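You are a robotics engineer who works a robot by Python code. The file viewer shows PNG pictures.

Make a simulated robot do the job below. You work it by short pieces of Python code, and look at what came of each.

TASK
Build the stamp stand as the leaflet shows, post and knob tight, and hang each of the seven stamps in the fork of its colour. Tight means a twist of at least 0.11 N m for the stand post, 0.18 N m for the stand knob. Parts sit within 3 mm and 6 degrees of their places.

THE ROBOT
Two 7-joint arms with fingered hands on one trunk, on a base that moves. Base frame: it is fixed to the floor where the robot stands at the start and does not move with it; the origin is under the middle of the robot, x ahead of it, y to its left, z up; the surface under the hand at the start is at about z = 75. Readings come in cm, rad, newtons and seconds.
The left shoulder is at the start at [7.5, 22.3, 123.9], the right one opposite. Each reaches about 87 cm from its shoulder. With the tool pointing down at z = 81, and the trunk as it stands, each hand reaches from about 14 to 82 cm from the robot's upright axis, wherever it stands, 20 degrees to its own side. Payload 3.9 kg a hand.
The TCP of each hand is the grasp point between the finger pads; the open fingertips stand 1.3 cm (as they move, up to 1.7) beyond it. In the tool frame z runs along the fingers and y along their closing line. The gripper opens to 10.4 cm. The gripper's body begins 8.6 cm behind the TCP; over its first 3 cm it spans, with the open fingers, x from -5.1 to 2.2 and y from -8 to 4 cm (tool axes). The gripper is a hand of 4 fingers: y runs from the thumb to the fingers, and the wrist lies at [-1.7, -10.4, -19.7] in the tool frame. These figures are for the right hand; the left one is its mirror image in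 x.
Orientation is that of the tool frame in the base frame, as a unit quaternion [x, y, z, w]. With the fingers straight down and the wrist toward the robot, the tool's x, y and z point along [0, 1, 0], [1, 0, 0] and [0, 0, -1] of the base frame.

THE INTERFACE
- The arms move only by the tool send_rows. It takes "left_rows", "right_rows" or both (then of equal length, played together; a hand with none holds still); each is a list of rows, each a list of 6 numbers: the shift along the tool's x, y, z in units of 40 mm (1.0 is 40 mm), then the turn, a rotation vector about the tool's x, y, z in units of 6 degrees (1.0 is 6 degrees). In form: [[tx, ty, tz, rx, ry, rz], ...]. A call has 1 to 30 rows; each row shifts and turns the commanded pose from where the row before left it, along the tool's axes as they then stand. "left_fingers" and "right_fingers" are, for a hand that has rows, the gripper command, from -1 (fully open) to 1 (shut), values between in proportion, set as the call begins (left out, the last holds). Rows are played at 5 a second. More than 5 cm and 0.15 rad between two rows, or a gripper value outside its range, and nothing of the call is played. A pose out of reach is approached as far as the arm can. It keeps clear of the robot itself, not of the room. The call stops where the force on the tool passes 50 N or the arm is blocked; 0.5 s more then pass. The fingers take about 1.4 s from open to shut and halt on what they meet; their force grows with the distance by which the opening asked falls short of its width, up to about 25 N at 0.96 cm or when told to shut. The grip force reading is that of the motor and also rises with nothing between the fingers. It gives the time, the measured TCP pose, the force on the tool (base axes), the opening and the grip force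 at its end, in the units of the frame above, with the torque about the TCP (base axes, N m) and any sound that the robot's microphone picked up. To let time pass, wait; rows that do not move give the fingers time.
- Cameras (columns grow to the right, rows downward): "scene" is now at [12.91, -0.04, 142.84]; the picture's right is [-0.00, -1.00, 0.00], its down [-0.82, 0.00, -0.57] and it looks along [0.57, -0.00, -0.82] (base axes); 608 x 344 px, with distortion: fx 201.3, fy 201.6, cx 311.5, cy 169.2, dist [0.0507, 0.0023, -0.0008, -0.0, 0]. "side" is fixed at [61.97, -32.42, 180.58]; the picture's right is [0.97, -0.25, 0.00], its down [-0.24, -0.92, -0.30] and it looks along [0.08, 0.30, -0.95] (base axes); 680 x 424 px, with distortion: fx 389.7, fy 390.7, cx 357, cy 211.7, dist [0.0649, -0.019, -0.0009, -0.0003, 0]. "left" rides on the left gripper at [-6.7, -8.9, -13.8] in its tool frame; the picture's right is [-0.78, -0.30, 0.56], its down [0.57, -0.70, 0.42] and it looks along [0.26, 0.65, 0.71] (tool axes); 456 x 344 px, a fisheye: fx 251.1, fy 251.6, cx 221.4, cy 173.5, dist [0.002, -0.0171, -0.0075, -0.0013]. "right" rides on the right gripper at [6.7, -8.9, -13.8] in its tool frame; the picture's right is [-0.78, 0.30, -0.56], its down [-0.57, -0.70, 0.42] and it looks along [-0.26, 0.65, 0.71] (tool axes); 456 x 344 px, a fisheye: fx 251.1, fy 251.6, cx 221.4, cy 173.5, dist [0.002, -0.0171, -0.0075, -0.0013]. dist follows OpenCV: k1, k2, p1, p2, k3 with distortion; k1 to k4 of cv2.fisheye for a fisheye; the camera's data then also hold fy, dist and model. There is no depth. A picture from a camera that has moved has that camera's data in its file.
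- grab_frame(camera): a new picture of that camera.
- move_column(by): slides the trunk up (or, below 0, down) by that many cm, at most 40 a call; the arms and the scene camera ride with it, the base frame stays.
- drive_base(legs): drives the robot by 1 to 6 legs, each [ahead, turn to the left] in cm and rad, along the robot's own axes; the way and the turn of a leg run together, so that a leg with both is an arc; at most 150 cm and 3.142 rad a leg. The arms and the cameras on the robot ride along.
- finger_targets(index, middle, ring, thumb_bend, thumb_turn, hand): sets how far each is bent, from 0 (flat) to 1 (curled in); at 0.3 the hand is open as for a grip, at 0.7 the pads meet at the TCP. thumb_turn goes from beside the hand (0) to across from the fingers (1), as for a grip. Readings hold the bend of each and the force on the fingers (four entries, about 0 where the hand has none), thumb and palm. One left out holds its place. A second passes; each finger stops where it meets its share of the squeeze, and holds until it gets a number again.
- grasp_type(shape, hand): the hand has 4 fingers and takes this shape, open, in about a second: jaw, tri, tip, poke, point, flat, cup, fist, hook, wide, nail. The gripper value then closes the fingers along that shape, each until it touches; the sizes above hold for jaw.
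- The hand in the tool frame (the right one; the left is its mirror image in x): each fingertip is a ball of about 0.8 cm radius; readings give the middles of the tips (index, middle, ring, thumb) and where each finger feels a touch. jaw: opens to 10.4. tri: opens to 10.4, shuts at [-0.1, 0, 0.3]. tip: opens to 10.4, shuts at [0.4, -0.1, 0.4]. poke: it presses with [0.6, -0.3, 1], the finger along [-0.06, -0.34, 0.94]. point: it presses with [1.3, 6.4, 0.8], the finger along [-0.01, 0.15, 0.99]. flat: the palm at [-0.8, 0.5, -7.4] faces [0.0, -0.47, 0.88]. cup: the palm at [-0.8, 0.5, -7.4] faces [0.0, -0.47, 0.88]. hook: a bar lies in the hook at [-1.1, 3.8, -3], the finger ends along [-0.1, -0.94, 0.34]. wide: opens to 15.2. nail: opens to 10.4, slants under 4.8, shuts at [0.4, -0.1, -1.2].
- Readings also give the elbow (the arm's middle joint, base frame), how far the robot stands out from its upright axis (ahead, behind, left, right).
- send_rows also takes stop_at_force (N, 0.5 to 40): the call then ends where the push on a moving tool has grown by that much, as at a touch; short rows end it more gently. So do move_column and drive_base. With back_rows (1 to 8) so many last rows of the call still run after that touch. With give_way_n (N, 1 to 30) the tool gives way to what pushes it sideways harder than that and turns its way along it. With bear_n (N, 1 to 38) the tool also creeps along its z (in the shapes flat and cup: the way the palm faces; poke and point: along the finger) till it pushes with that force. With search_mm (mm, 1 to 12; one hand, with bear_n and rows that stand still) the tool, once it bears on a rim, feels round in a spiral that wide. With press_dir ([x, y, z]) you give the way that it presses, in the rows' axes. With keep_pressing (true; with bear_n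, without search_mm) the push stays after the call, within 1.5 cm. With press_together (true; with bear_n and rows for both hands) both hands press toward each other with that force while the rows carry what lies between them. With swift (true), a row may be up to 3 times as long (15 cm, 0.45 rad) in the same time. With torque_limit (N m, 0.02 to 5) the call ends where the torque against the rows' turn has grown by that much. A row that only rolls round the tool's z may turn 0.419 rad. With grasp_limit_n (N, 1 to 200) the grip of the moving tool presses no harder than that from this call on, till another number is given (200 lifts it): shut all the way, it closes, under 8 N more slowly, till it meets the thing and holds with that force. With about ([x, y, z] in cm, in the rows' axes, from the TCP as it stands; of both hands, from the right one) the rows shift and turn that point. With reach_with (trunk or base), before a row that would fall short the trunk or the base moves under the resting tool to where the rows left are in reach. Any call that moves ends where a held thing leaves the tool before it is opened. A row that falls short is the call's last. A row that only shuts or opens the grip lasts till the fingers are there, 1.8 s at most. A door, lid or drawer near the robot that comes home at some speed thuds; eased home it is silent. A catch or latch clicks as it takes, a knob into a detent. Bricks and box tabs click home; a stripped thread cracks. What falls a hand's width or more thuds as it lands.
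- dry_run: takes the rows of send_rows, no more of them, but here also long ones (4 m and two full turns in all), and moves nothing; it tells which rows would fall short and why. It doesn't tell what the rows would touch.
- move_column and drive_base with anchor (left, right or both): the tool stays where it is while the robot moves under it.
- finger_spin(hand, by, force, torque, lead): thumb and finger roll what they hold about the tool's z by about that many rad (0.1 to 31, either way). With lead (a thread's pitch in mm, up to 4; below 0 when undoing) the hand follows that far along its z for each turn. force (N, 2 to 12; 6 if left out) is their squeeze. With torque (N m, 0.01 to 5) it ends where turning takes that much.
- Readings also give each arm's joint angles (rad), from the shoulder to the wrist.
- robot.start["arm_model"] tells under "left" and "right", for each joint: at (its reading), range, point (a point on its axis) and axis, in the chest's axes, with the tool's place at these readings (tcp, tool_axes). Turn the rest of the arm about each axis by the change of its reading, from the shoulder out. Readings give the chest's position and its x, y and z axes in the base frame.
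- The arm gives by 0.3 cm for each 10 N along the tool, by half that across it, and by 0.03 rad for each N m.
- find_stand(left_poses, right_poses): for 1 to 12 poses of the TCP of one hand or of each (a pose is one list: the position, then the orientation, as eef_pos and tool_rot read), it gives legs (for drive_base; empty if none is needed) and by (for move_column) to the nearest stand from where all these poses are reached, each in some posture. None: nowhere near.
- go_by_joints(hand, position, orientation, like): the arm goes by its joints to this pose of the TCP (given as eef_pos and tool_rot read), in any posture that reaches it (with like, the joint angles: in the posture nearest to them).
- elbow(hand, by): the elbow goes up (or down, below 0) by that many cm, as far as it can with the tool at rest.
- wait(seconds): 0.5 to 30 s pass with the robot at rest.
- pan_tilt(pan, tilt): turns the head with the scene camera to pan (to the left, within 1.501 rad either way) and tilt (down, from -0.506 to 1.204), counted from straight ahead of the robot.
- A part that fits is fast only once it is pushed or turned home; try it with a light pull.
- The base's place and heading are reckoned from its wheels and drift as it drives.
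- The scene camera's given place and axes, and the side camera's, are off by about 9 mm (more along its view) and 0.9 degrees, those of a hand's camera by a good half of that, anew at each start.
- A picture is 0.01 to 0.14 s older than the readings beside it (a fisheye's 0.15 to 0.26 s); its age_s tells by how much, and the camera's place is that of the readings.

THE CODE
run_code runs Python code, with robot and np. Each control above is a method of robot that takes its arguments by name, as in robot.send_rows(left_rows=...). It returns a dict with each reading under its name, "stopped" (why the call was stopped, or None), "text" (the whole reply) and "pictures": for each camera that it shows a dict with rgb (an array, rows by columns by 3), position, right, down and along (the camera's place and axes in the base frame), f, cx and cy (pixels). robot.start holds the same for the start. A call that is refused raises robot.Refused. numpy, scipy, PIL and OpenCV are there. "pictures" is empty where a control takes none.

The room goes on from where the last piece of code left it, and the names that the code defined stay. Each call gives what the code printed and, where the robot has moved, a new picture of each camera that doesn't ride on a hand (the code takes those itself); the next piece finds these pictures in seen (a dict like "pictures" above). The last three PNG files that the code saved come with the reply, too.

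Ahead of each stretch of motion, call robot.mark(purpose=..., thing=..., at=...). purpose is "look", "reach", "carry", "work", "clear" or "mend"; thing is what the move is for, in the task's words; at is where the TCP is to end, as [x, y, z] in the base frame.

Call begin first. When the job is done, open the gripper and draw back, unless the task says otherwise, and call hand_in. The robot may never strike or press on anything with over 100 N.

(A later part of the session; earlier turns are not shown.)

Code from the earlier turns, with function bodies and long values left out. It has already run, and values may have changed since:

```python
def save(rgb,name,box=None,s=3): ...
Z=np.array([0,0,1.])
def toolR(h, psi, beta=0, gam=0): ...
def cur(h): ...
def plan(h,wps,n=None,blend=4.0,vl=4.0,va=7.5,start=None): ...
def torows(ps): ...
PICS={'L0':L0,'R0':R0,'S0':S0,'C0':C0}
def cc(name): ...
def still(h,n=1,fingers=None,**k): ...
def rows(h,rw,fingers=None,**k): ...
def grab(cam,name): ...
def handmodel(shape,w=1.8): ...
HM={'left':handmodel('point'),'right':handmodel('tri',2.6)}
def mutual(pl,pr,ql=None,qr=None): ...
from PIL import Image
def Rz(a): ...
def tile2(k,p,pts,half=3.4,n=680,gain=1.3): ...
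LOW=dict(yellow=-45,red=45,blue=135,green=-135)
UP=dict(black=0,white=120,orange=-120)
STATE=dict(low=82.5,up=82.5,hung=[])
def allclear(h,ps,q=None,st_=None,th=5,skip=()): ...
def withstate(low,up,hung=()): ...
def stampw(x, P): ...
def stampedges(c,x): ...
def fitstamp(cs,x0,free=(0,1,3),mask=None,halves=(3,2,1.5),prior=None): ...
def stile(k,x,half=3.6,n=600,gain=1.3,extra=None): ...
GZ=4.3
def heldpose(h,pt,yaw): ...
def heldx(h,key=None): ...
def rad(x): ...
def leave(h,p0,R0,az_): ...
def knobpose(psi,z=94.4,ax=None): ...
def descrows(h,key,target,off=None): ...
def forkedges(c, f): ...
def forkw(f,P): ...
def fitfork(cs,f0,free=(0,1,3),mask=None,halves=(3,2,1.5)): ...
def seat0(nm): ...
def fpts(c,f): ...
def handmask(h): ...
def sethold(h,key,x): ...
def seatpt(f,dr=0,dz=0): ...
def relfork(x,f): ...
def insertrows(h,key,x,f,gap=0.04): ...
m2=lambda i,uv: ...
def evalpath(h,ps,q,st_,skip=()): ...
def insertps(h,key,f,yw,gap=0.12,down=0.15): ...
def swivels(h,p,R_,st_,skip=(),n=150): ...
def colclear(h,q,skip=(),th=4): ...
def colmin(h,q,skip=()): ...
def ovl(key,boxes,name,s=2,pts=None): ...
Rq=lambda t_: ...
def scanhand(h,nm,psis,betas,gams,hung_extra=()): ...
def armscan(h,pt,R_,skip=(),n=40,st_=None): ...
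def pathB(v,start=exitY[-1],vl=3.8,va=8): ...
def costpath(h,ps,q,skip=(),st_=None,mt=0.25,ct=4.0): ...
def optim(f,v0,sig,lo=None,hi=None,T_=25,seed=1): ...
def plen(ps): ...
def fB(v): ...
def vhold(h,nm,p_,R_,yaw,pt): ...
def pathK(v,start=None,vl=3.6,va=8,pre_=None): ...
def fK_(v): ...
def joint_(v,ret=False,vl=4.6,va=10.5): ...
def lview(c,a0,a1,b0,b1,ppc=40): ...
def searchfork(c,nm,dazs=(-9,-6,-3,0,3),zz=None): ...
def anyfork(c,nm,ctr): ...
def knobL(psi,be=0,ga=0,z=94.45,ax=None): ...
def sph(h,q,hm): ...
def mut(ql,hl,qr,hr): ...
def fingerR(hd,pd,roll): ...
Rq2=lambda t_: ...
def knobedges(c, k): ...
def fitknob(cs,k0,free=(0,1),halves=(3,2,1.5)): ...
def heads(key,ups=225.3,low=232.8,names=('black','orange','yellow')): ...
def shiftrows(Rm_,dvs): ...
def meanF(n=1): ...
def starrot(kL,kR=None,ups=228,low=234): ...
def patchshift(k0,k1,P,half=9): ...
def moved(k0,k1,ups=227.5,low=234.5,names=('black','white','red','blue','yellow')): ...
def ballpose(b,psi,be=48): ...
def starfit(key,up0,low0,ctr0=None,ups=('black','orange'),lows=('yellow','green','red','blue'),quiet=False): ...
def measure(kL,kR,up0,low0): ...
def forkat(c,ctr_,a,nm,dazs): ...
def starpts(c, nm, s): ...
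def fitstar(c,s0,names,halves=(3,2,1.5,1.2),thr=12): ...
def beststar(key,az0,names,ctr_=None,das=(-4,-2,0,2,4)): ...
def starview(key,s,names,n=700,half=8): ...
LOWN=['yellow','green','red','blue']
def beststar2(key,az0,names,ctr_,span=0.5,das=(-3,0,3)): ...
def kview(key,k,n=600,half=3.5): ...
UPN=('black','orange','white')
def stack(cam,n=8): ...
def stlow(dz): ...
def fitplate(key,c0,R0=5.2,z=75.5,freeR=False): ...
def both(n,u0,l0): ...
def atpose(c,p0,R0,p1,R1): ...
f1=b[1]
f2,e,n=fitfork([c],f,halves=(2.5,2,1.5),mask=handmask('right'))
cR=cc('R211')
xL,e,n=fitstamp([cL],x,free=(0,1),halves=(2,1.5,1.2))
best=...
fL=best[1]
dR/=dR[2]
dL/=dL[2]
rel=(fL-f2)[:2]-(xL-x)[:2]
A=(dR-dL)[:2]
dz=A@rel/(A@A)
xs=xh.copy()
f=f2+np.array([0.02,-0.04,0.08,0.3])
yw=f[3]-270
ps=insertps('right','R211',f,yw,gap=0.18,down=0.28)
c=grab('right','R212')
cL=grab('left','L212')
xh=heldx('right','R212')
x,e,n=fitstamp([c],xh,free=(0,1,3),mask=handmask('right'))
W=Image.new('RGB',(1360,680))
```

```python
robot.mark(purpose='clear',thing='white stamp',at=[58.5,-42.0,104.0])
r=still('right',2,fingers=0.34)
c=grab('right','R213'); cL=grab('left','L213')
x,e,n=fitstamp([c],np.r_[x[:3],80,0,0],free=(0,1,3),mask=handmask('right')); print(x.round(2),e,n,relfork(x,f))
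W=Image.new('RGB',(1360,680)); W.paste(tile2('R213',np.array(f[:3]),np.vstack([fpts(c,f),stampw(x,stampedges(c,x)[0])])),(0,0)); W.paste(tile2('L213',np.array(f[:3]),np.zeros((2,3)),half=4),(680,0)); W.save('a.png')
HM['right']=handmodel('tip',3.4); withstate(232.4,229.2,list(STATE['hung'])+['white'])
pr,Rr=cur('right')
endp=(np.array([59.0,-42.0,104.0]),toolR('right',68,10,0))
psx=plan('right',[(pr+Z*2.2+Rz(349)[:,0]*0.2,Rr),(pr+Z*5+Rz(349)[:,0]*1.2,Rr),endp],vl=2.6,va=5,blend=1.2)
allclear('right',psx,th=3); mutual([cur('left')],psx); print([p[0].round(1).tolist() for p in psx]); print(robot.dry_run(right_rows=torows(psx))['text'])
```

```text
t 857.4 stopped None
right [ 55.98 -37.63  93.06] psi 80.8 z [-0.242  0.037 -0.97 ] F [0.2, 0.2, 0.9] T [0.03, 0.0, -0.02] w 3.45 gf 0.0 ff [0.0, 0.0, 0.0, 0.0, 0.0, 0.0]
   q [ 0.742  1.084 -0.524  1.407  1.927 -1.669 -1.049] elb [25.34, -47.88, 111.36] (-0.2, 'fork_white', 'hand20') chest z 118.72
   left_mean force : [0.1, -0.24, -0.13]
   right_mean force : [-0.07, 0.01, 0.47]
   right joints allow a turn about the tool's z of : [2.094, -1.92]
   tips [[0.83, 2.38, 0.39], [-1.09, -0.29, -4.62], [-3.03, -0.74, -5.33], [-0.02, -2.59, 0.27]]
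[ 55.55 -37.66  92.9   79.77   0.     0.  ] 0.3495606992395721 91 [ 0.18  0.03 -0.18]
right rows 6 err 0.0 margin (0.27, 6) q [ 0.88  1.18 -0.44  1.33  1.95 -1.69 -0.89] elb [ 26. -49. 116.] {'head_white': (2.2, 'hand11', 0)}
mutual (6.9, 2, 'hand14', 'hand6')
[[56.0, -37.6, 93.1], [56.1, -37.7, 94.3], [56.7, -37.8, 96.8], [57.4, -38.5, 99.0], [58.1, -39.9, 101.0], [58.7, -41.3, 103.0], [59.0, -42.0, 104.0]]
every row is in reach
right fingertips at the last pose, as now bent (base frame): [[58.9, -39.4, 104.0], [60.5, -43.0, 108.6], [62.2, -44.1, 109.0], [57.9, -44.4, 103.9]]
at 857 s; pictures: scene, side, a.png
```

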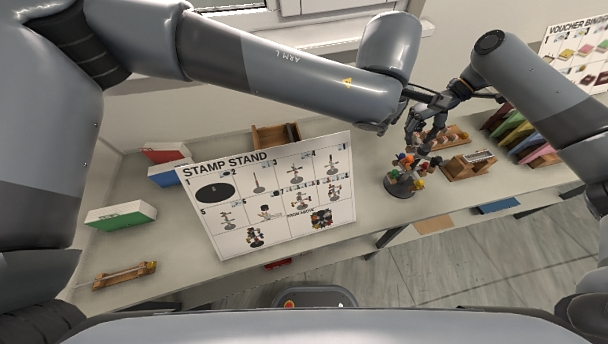

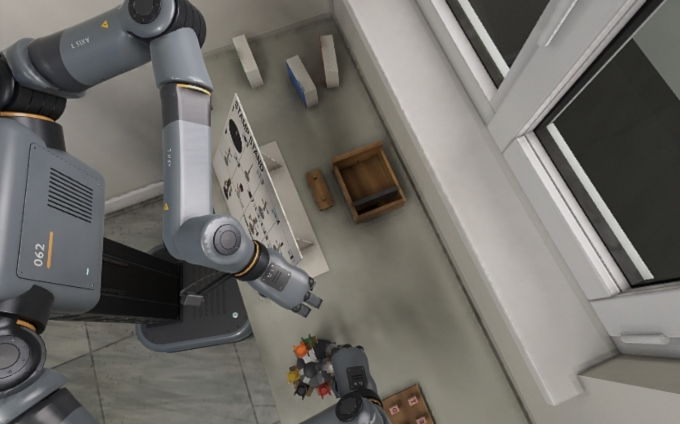

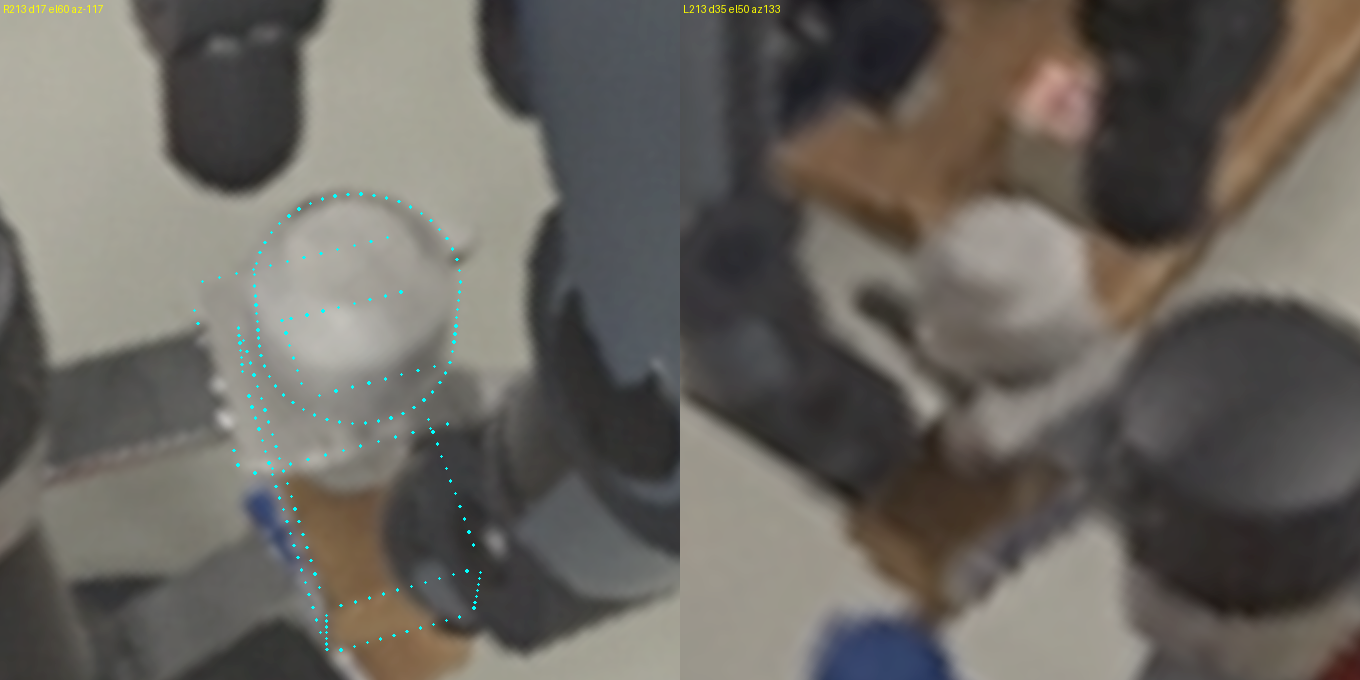

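```python
endp=(np.array([60.0,-45.0,107.0]),toolR('right',62,8,0))
psx=plan('right',[(pr+Z*2.2+Rz(349)[:,0]*0.2,Rr),(pr+Z*5+Rz(349)[:,0]*1.2,Rr),endp],vl=2.6,va=5,blend=1.2)
allclear('right',psx,th=3); mutual([cur('left')],psx); rw=torows(psx); d_=robot.dry_run(right_rows=rw)['text']; print(d_)
assert 'every row' in d_
robot.mark(purpose='clear',thing='stamp stand',at=[60.0,-45.0,107.0])
r=rows('right',rw)
cR=grab('right','R214'); cL=grab('left','L214'); cS=grab('side','S214'); cC=grab('scene','C214')
save(cR['rgb'],'b.png',s=2); save(cL['rgb'],'a.png',s=2); save(cS['rgb'],'c.png',box=(265,315,375,415),s=9)
```

```text
right rows 8 err 0.0 margin (0.26, 6) q [ 0.93  1.21 -0.43  1.26  1.93 -1.69 -0.86] elb [ 26. -49. 117.] {'head_white': (2.2, 'hand11', 0)}
mutual (6.9, 2, 'hand14', 'hand6')
every row is in reach
right fingertips at the last pose, as now bent (base frame): [[60.2, -42.5, 107.0], [61.2, -46.1, 111.6], [62.8, -47.4, 112.2], [58.6, -47.3, 106.9]]
t 859.5 stopped None
right [ 60.09 -44.97 107.27] psi 62.0 z [-0.119  0.069 -0.991] F [0.9, 0.1, 0.0] T [0.03, 0.01, -0.01] w 3.45 gf 0.0 ff [0.0, 0.0, 0.1, 0.1, 0.1, 0.0]
   q [ 0.915  1.203 -0.393  1.269  1.913 -1.702 -0.85 ] elb [25.86, -49.27, 117.28] (14.9, 'head_white', 'hand17') chest z 118.72
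   right joints allow a turn about the tool's z of : [3.84, -0.524]
   tips [[0.83, 2.38, 0.39], [-1.09, -0.29, -4.62], [-3.03, -0.74, -5.33], [-0.02, -2.59, 0.27]]
at 859 s; pictures: scene, side, b.png, a.png, c.png
```

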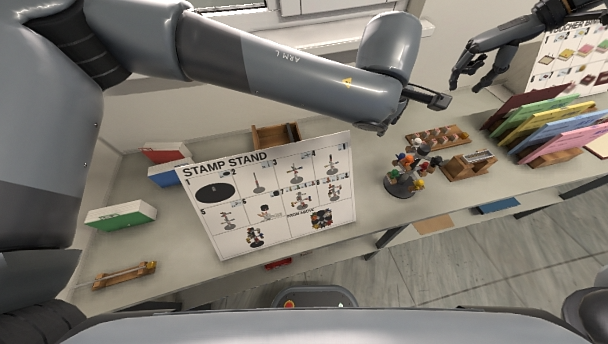

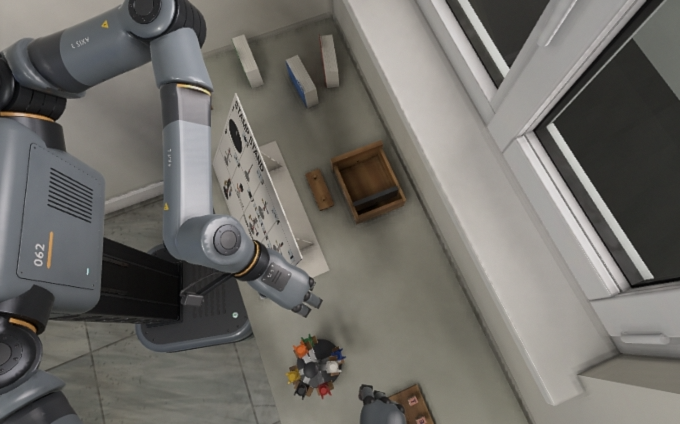

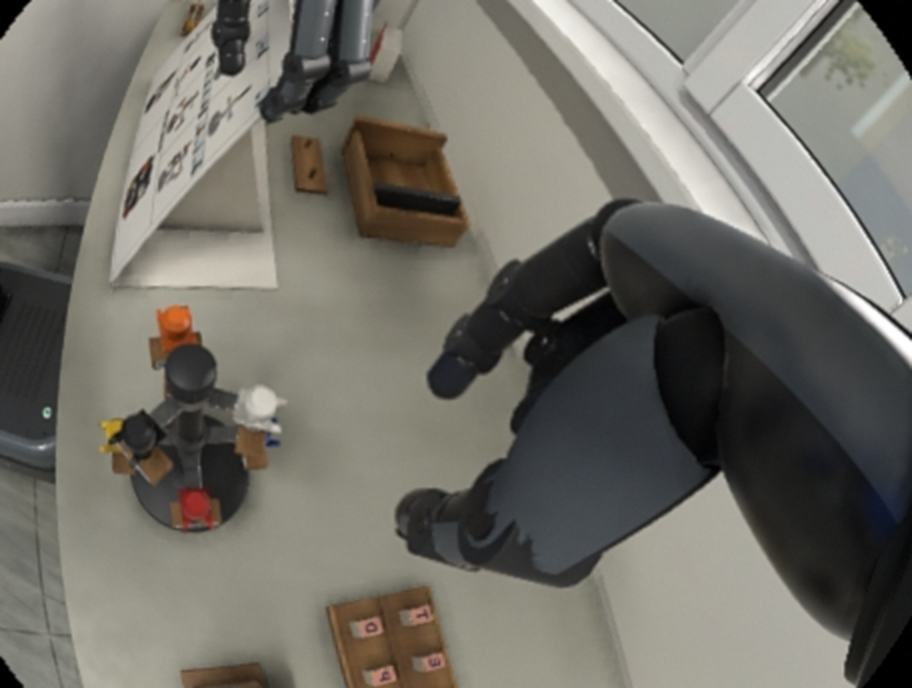

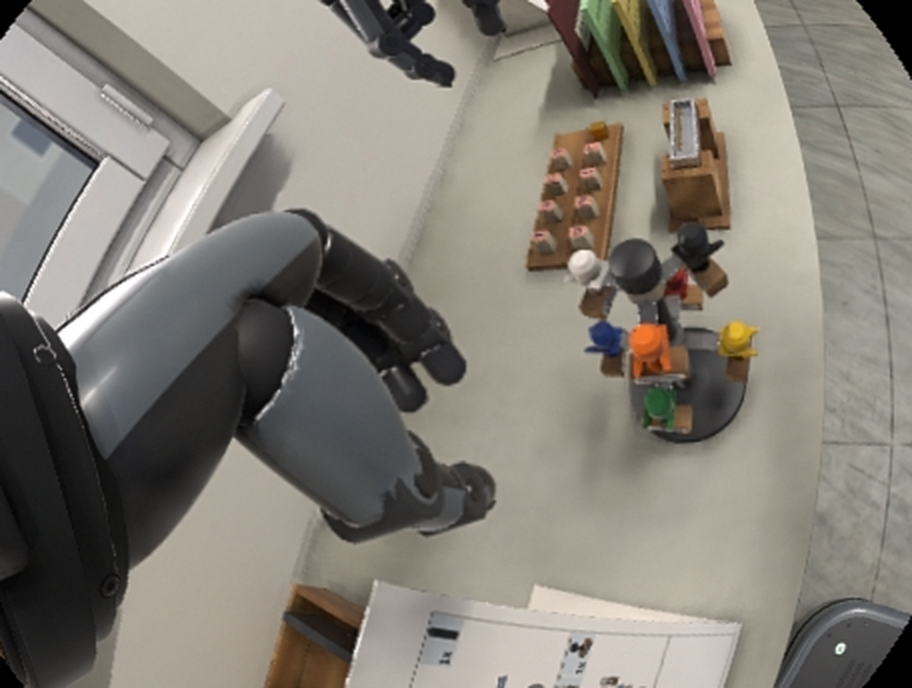

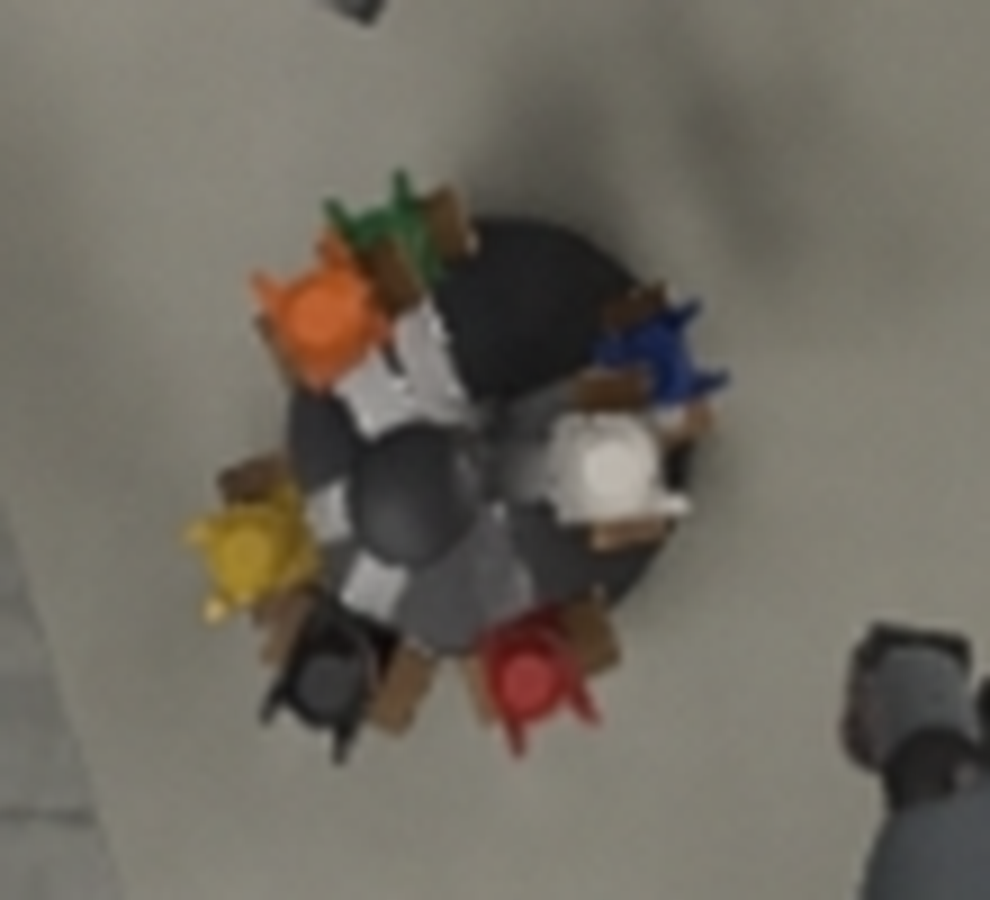

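```python
views={'black':['R205','R210','R213','L205','L214','R214'],'orange':['L205','L214','L207','R205'],'white':['R213','R214','L214'],'red':['R205','R210','R213','R214'],'blue':['R205','L205','L214'],'yellow':['L205','L214','L207'],'green':['L205','L214','L199']}
SF={}
for key in sorted({k for v in views.values() for k in v}):
    ctr=(51.25,-36.88) if key[0]=='L' else (51.12,-36.6)
    SF[key]=(beststar2(key,229,UPN if key[0]=='R' or key=='L214' else ('black','orange'),ctr,span=0.25)[0][0],beststar2(key,232.5,LOWN,ctr,span=0.25)[0][0]); print(key,SF[key][0].round(2),SF[key][1].round(2))
tiles=[]
for nm,ks in views.items():
    for j,key in enumerate(ks):
        s=SF[key][0 if nm in UP else 1]; a=(229.2+UP[nm]) if nm in UP else (232.4+LOW[nm]); r_=4.35 if nm in UP else 5.28; z=(92.2 if nm in UP else 84.3)+GZ-3.5
        if key=='L199' and nm not in UP: a-=2
        x0=np.r_[s[:2]+Rz(a)[:2,0]*(r_+0.1),z,a+90,0,0]
        try: x,e,n=fitstamp([cc(key)],x0,halves=(2,1.5,1.2))
        except Exception as ex: print(nm,key,ex); continue
        v=Rz(a)[:2,:2].T@(x[:2]-s[:2]); print('%-7s %s radial %+.2f side %+.2f yaw %+.1f  e %.2f n %d'%(nm,key,v[0]-r_,v[1],x[3]-a-90,e,n))
        if j==0: tiles.append(stile(key,x,n=400))
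W=Image.new('RGB',(1600,800))
for i,t in enumerate(tiles): W.paste(t,((i%4)*400,(i//4)*400))
W.save('a.png')
save(cC['rgb'],'b.png',box=(165,120,375,270),s=6)
```

```text
L199 [ 51.41 -37.13 226.33] [ 51.19 -37.03 230.26]
L205 [ 51.3  -36.84 230.19] [ 51.24 -36.87 232.86]
L207 [ 51.16 -36.91 228.97] [ 51.25 -36.94 233.42]
L214 [ 51.27 -36.95 228.55] [ 51.31 -36.95 232.67]
R205 [ 51.1  -36.48 229.19] [ 51.13 -36.55 232.18]
R210 [ 51.12 -36.74 229.57] [ 51.13 -36.68 232.31]
R213 [ 51.13 -36.9  228.9 ] [ 51.14 -36.84 232.53]
R214 [ 51.2  -36.84 228.79] [ 51.26 -36.8  232.46]
black   R205 radial +0.15 side +0.12 yaw +0.4  e 0.21 n 108
black   R210 radial +0.04 side +0.15 yaw -0.4  e 0.22 n 112
black   R213 radial +0.06 side +0.10 yaw -1.7  e 0.31 n 126
black   L205 radial +0.09 side +0.08 yaw -2.6  e 0.29 n 135
black   L214 radial +0.03 side +0.08 yaw -2.8  e 0.17 n 136
black   R214 radial +0.07 side +0.08 yaw -0.4  e 0.30 n 137
orange  L205 radial +0.07 side +0.02 yaw -1.3  e 0.34 n 151
orange  L214 radial +0.10 side +0.03 yaw -0.8  e 0.32 n 146
orange  L207 radial +0.08 side -0.01 yaw -1.8  e 0.26 n 140
orange  R205 radial -0.05 side -0.01 yaw -1.7  e 0.22 n 127
white   R213 radial +0.10 side +0.03 yaw +0.6  e 0.27 n 109
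white   R214 radial +0.07 side +0.01 yaw +1.5  e 0.23 n 106
white   L214 radial +0.07 side +0.11 yaw +6.7  e 0.20 n 146
red     R205 radial +0.18 side -0.04 yaw +0.3  e 0.34 n 140
red     R210 radial +0.04 side +0.05 yaw +1.1  e 0.30 n 147
red     R213 radial +0.03 side +0.01 yaw +0.7  e 0.36 n 137
red     R214 radial +0.09 side -0.05 yaw +2.1  e 0.28 n 137
blue    R205 radial +0.04 side -0.10 yaw -2.4  e 0.23 n 135
blue    L205 radial +0.03 side -0.00 yaw -3.7  e 0.35 n 137
blue    L214 radial -0.03 side +0.01 yaw +0.3  e 0.30 n 123
yellow  L205 radial +0.09 side +0.03 yaw -2.2  e 0.20 n 119
yellow  L214 radial +0.13 side +0.02 yaw -1.9  e 0.20 n 118
yellow  L207 radial +0.15 side -0.01 yaw -1.5  e 0.24 n 118
green   L205 radial +0.14 side +0.08 yaw +1.0  e 0.29 n 137
green   L214 radial +0.13 side +0.14 yaw +1.8  e 0.26 n 147
green   L199 radial +0.19 side -0.03 yaw +1.3  e 0.34 n 151
at 859 s; pictures: a.png, b.png
```

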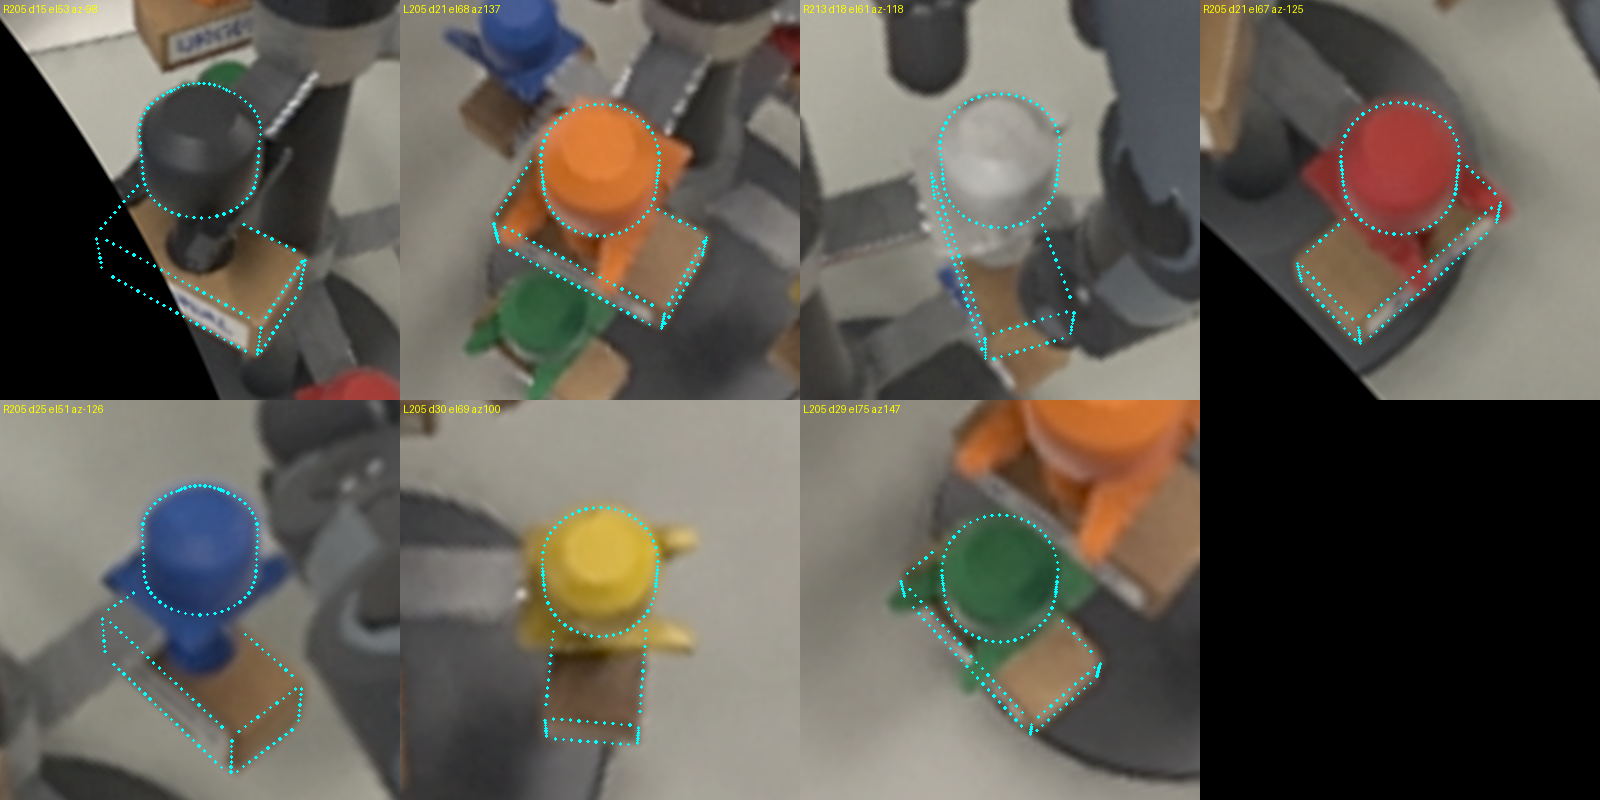

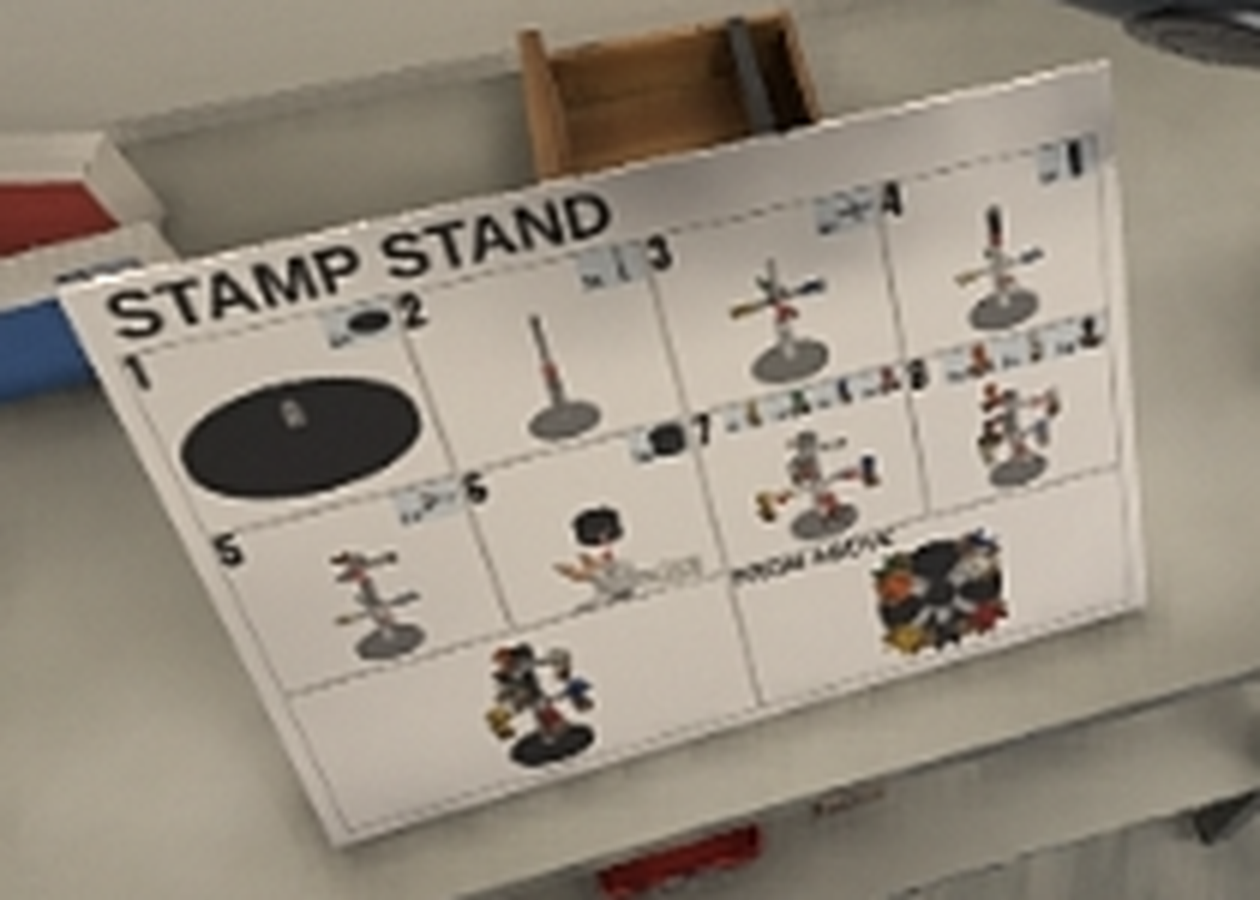

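```python
s0=robot.start['pictures']['side']['rgb']; s1=PICS['S214']['rgb']
W=Image.new('RGB',(1360,848)); W.paste(Image.fromarray(s0),(0,0)); W.paste(Image.fromarray(s1),(680,0))
W.paste(Image.fromarray(np.clip(np.abs(s0.astype(int)-s1.astype(int))*3,0,255).astype(np.uint8)),(0,424))
W.paste(Image.fromarray(robot.start['pictures']['scene']['rgb']),(680,424)); W.save('a.png')
```

```text
at 859 s; pictures: a.png
```

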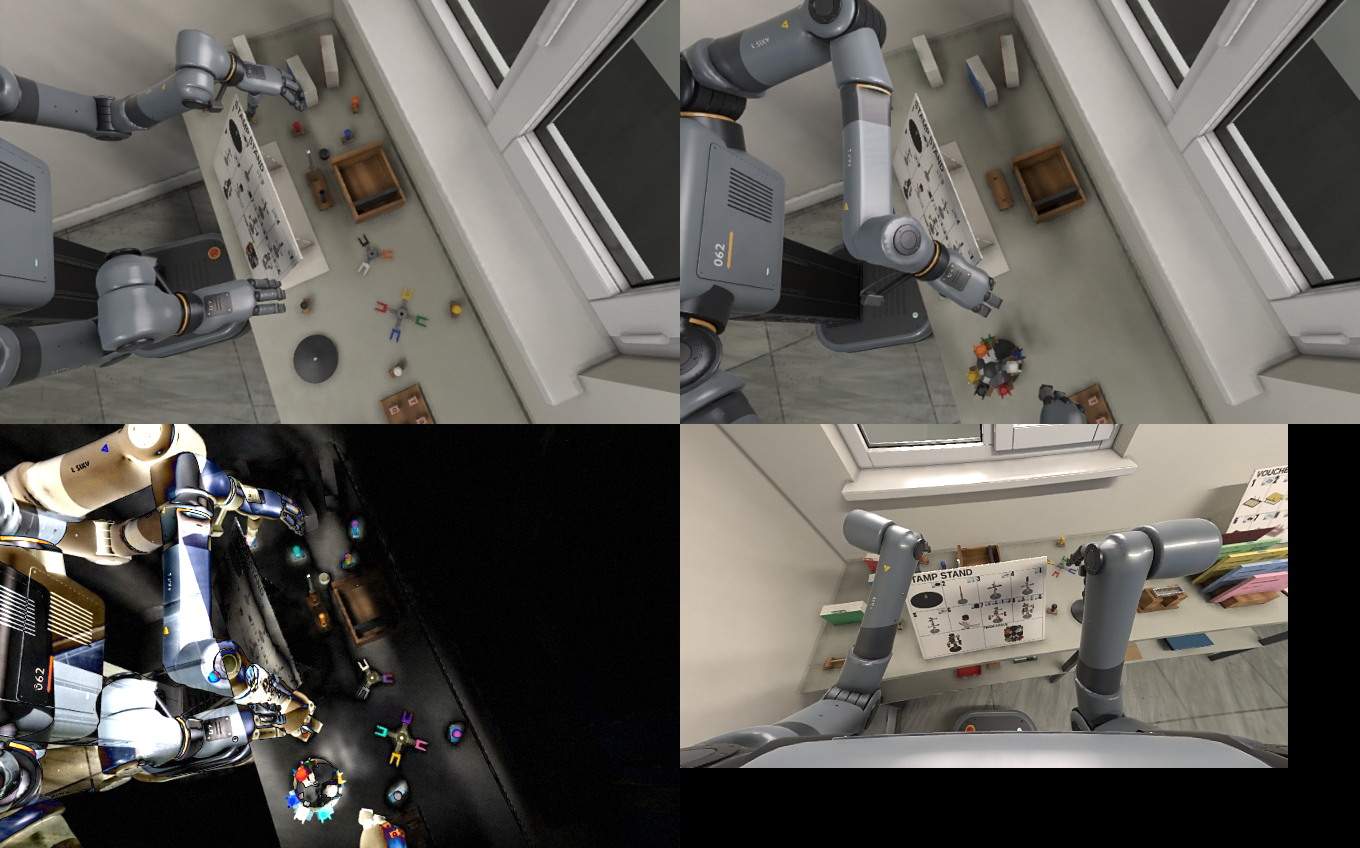

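Request:
hand_in()

```text
Handed in.
```

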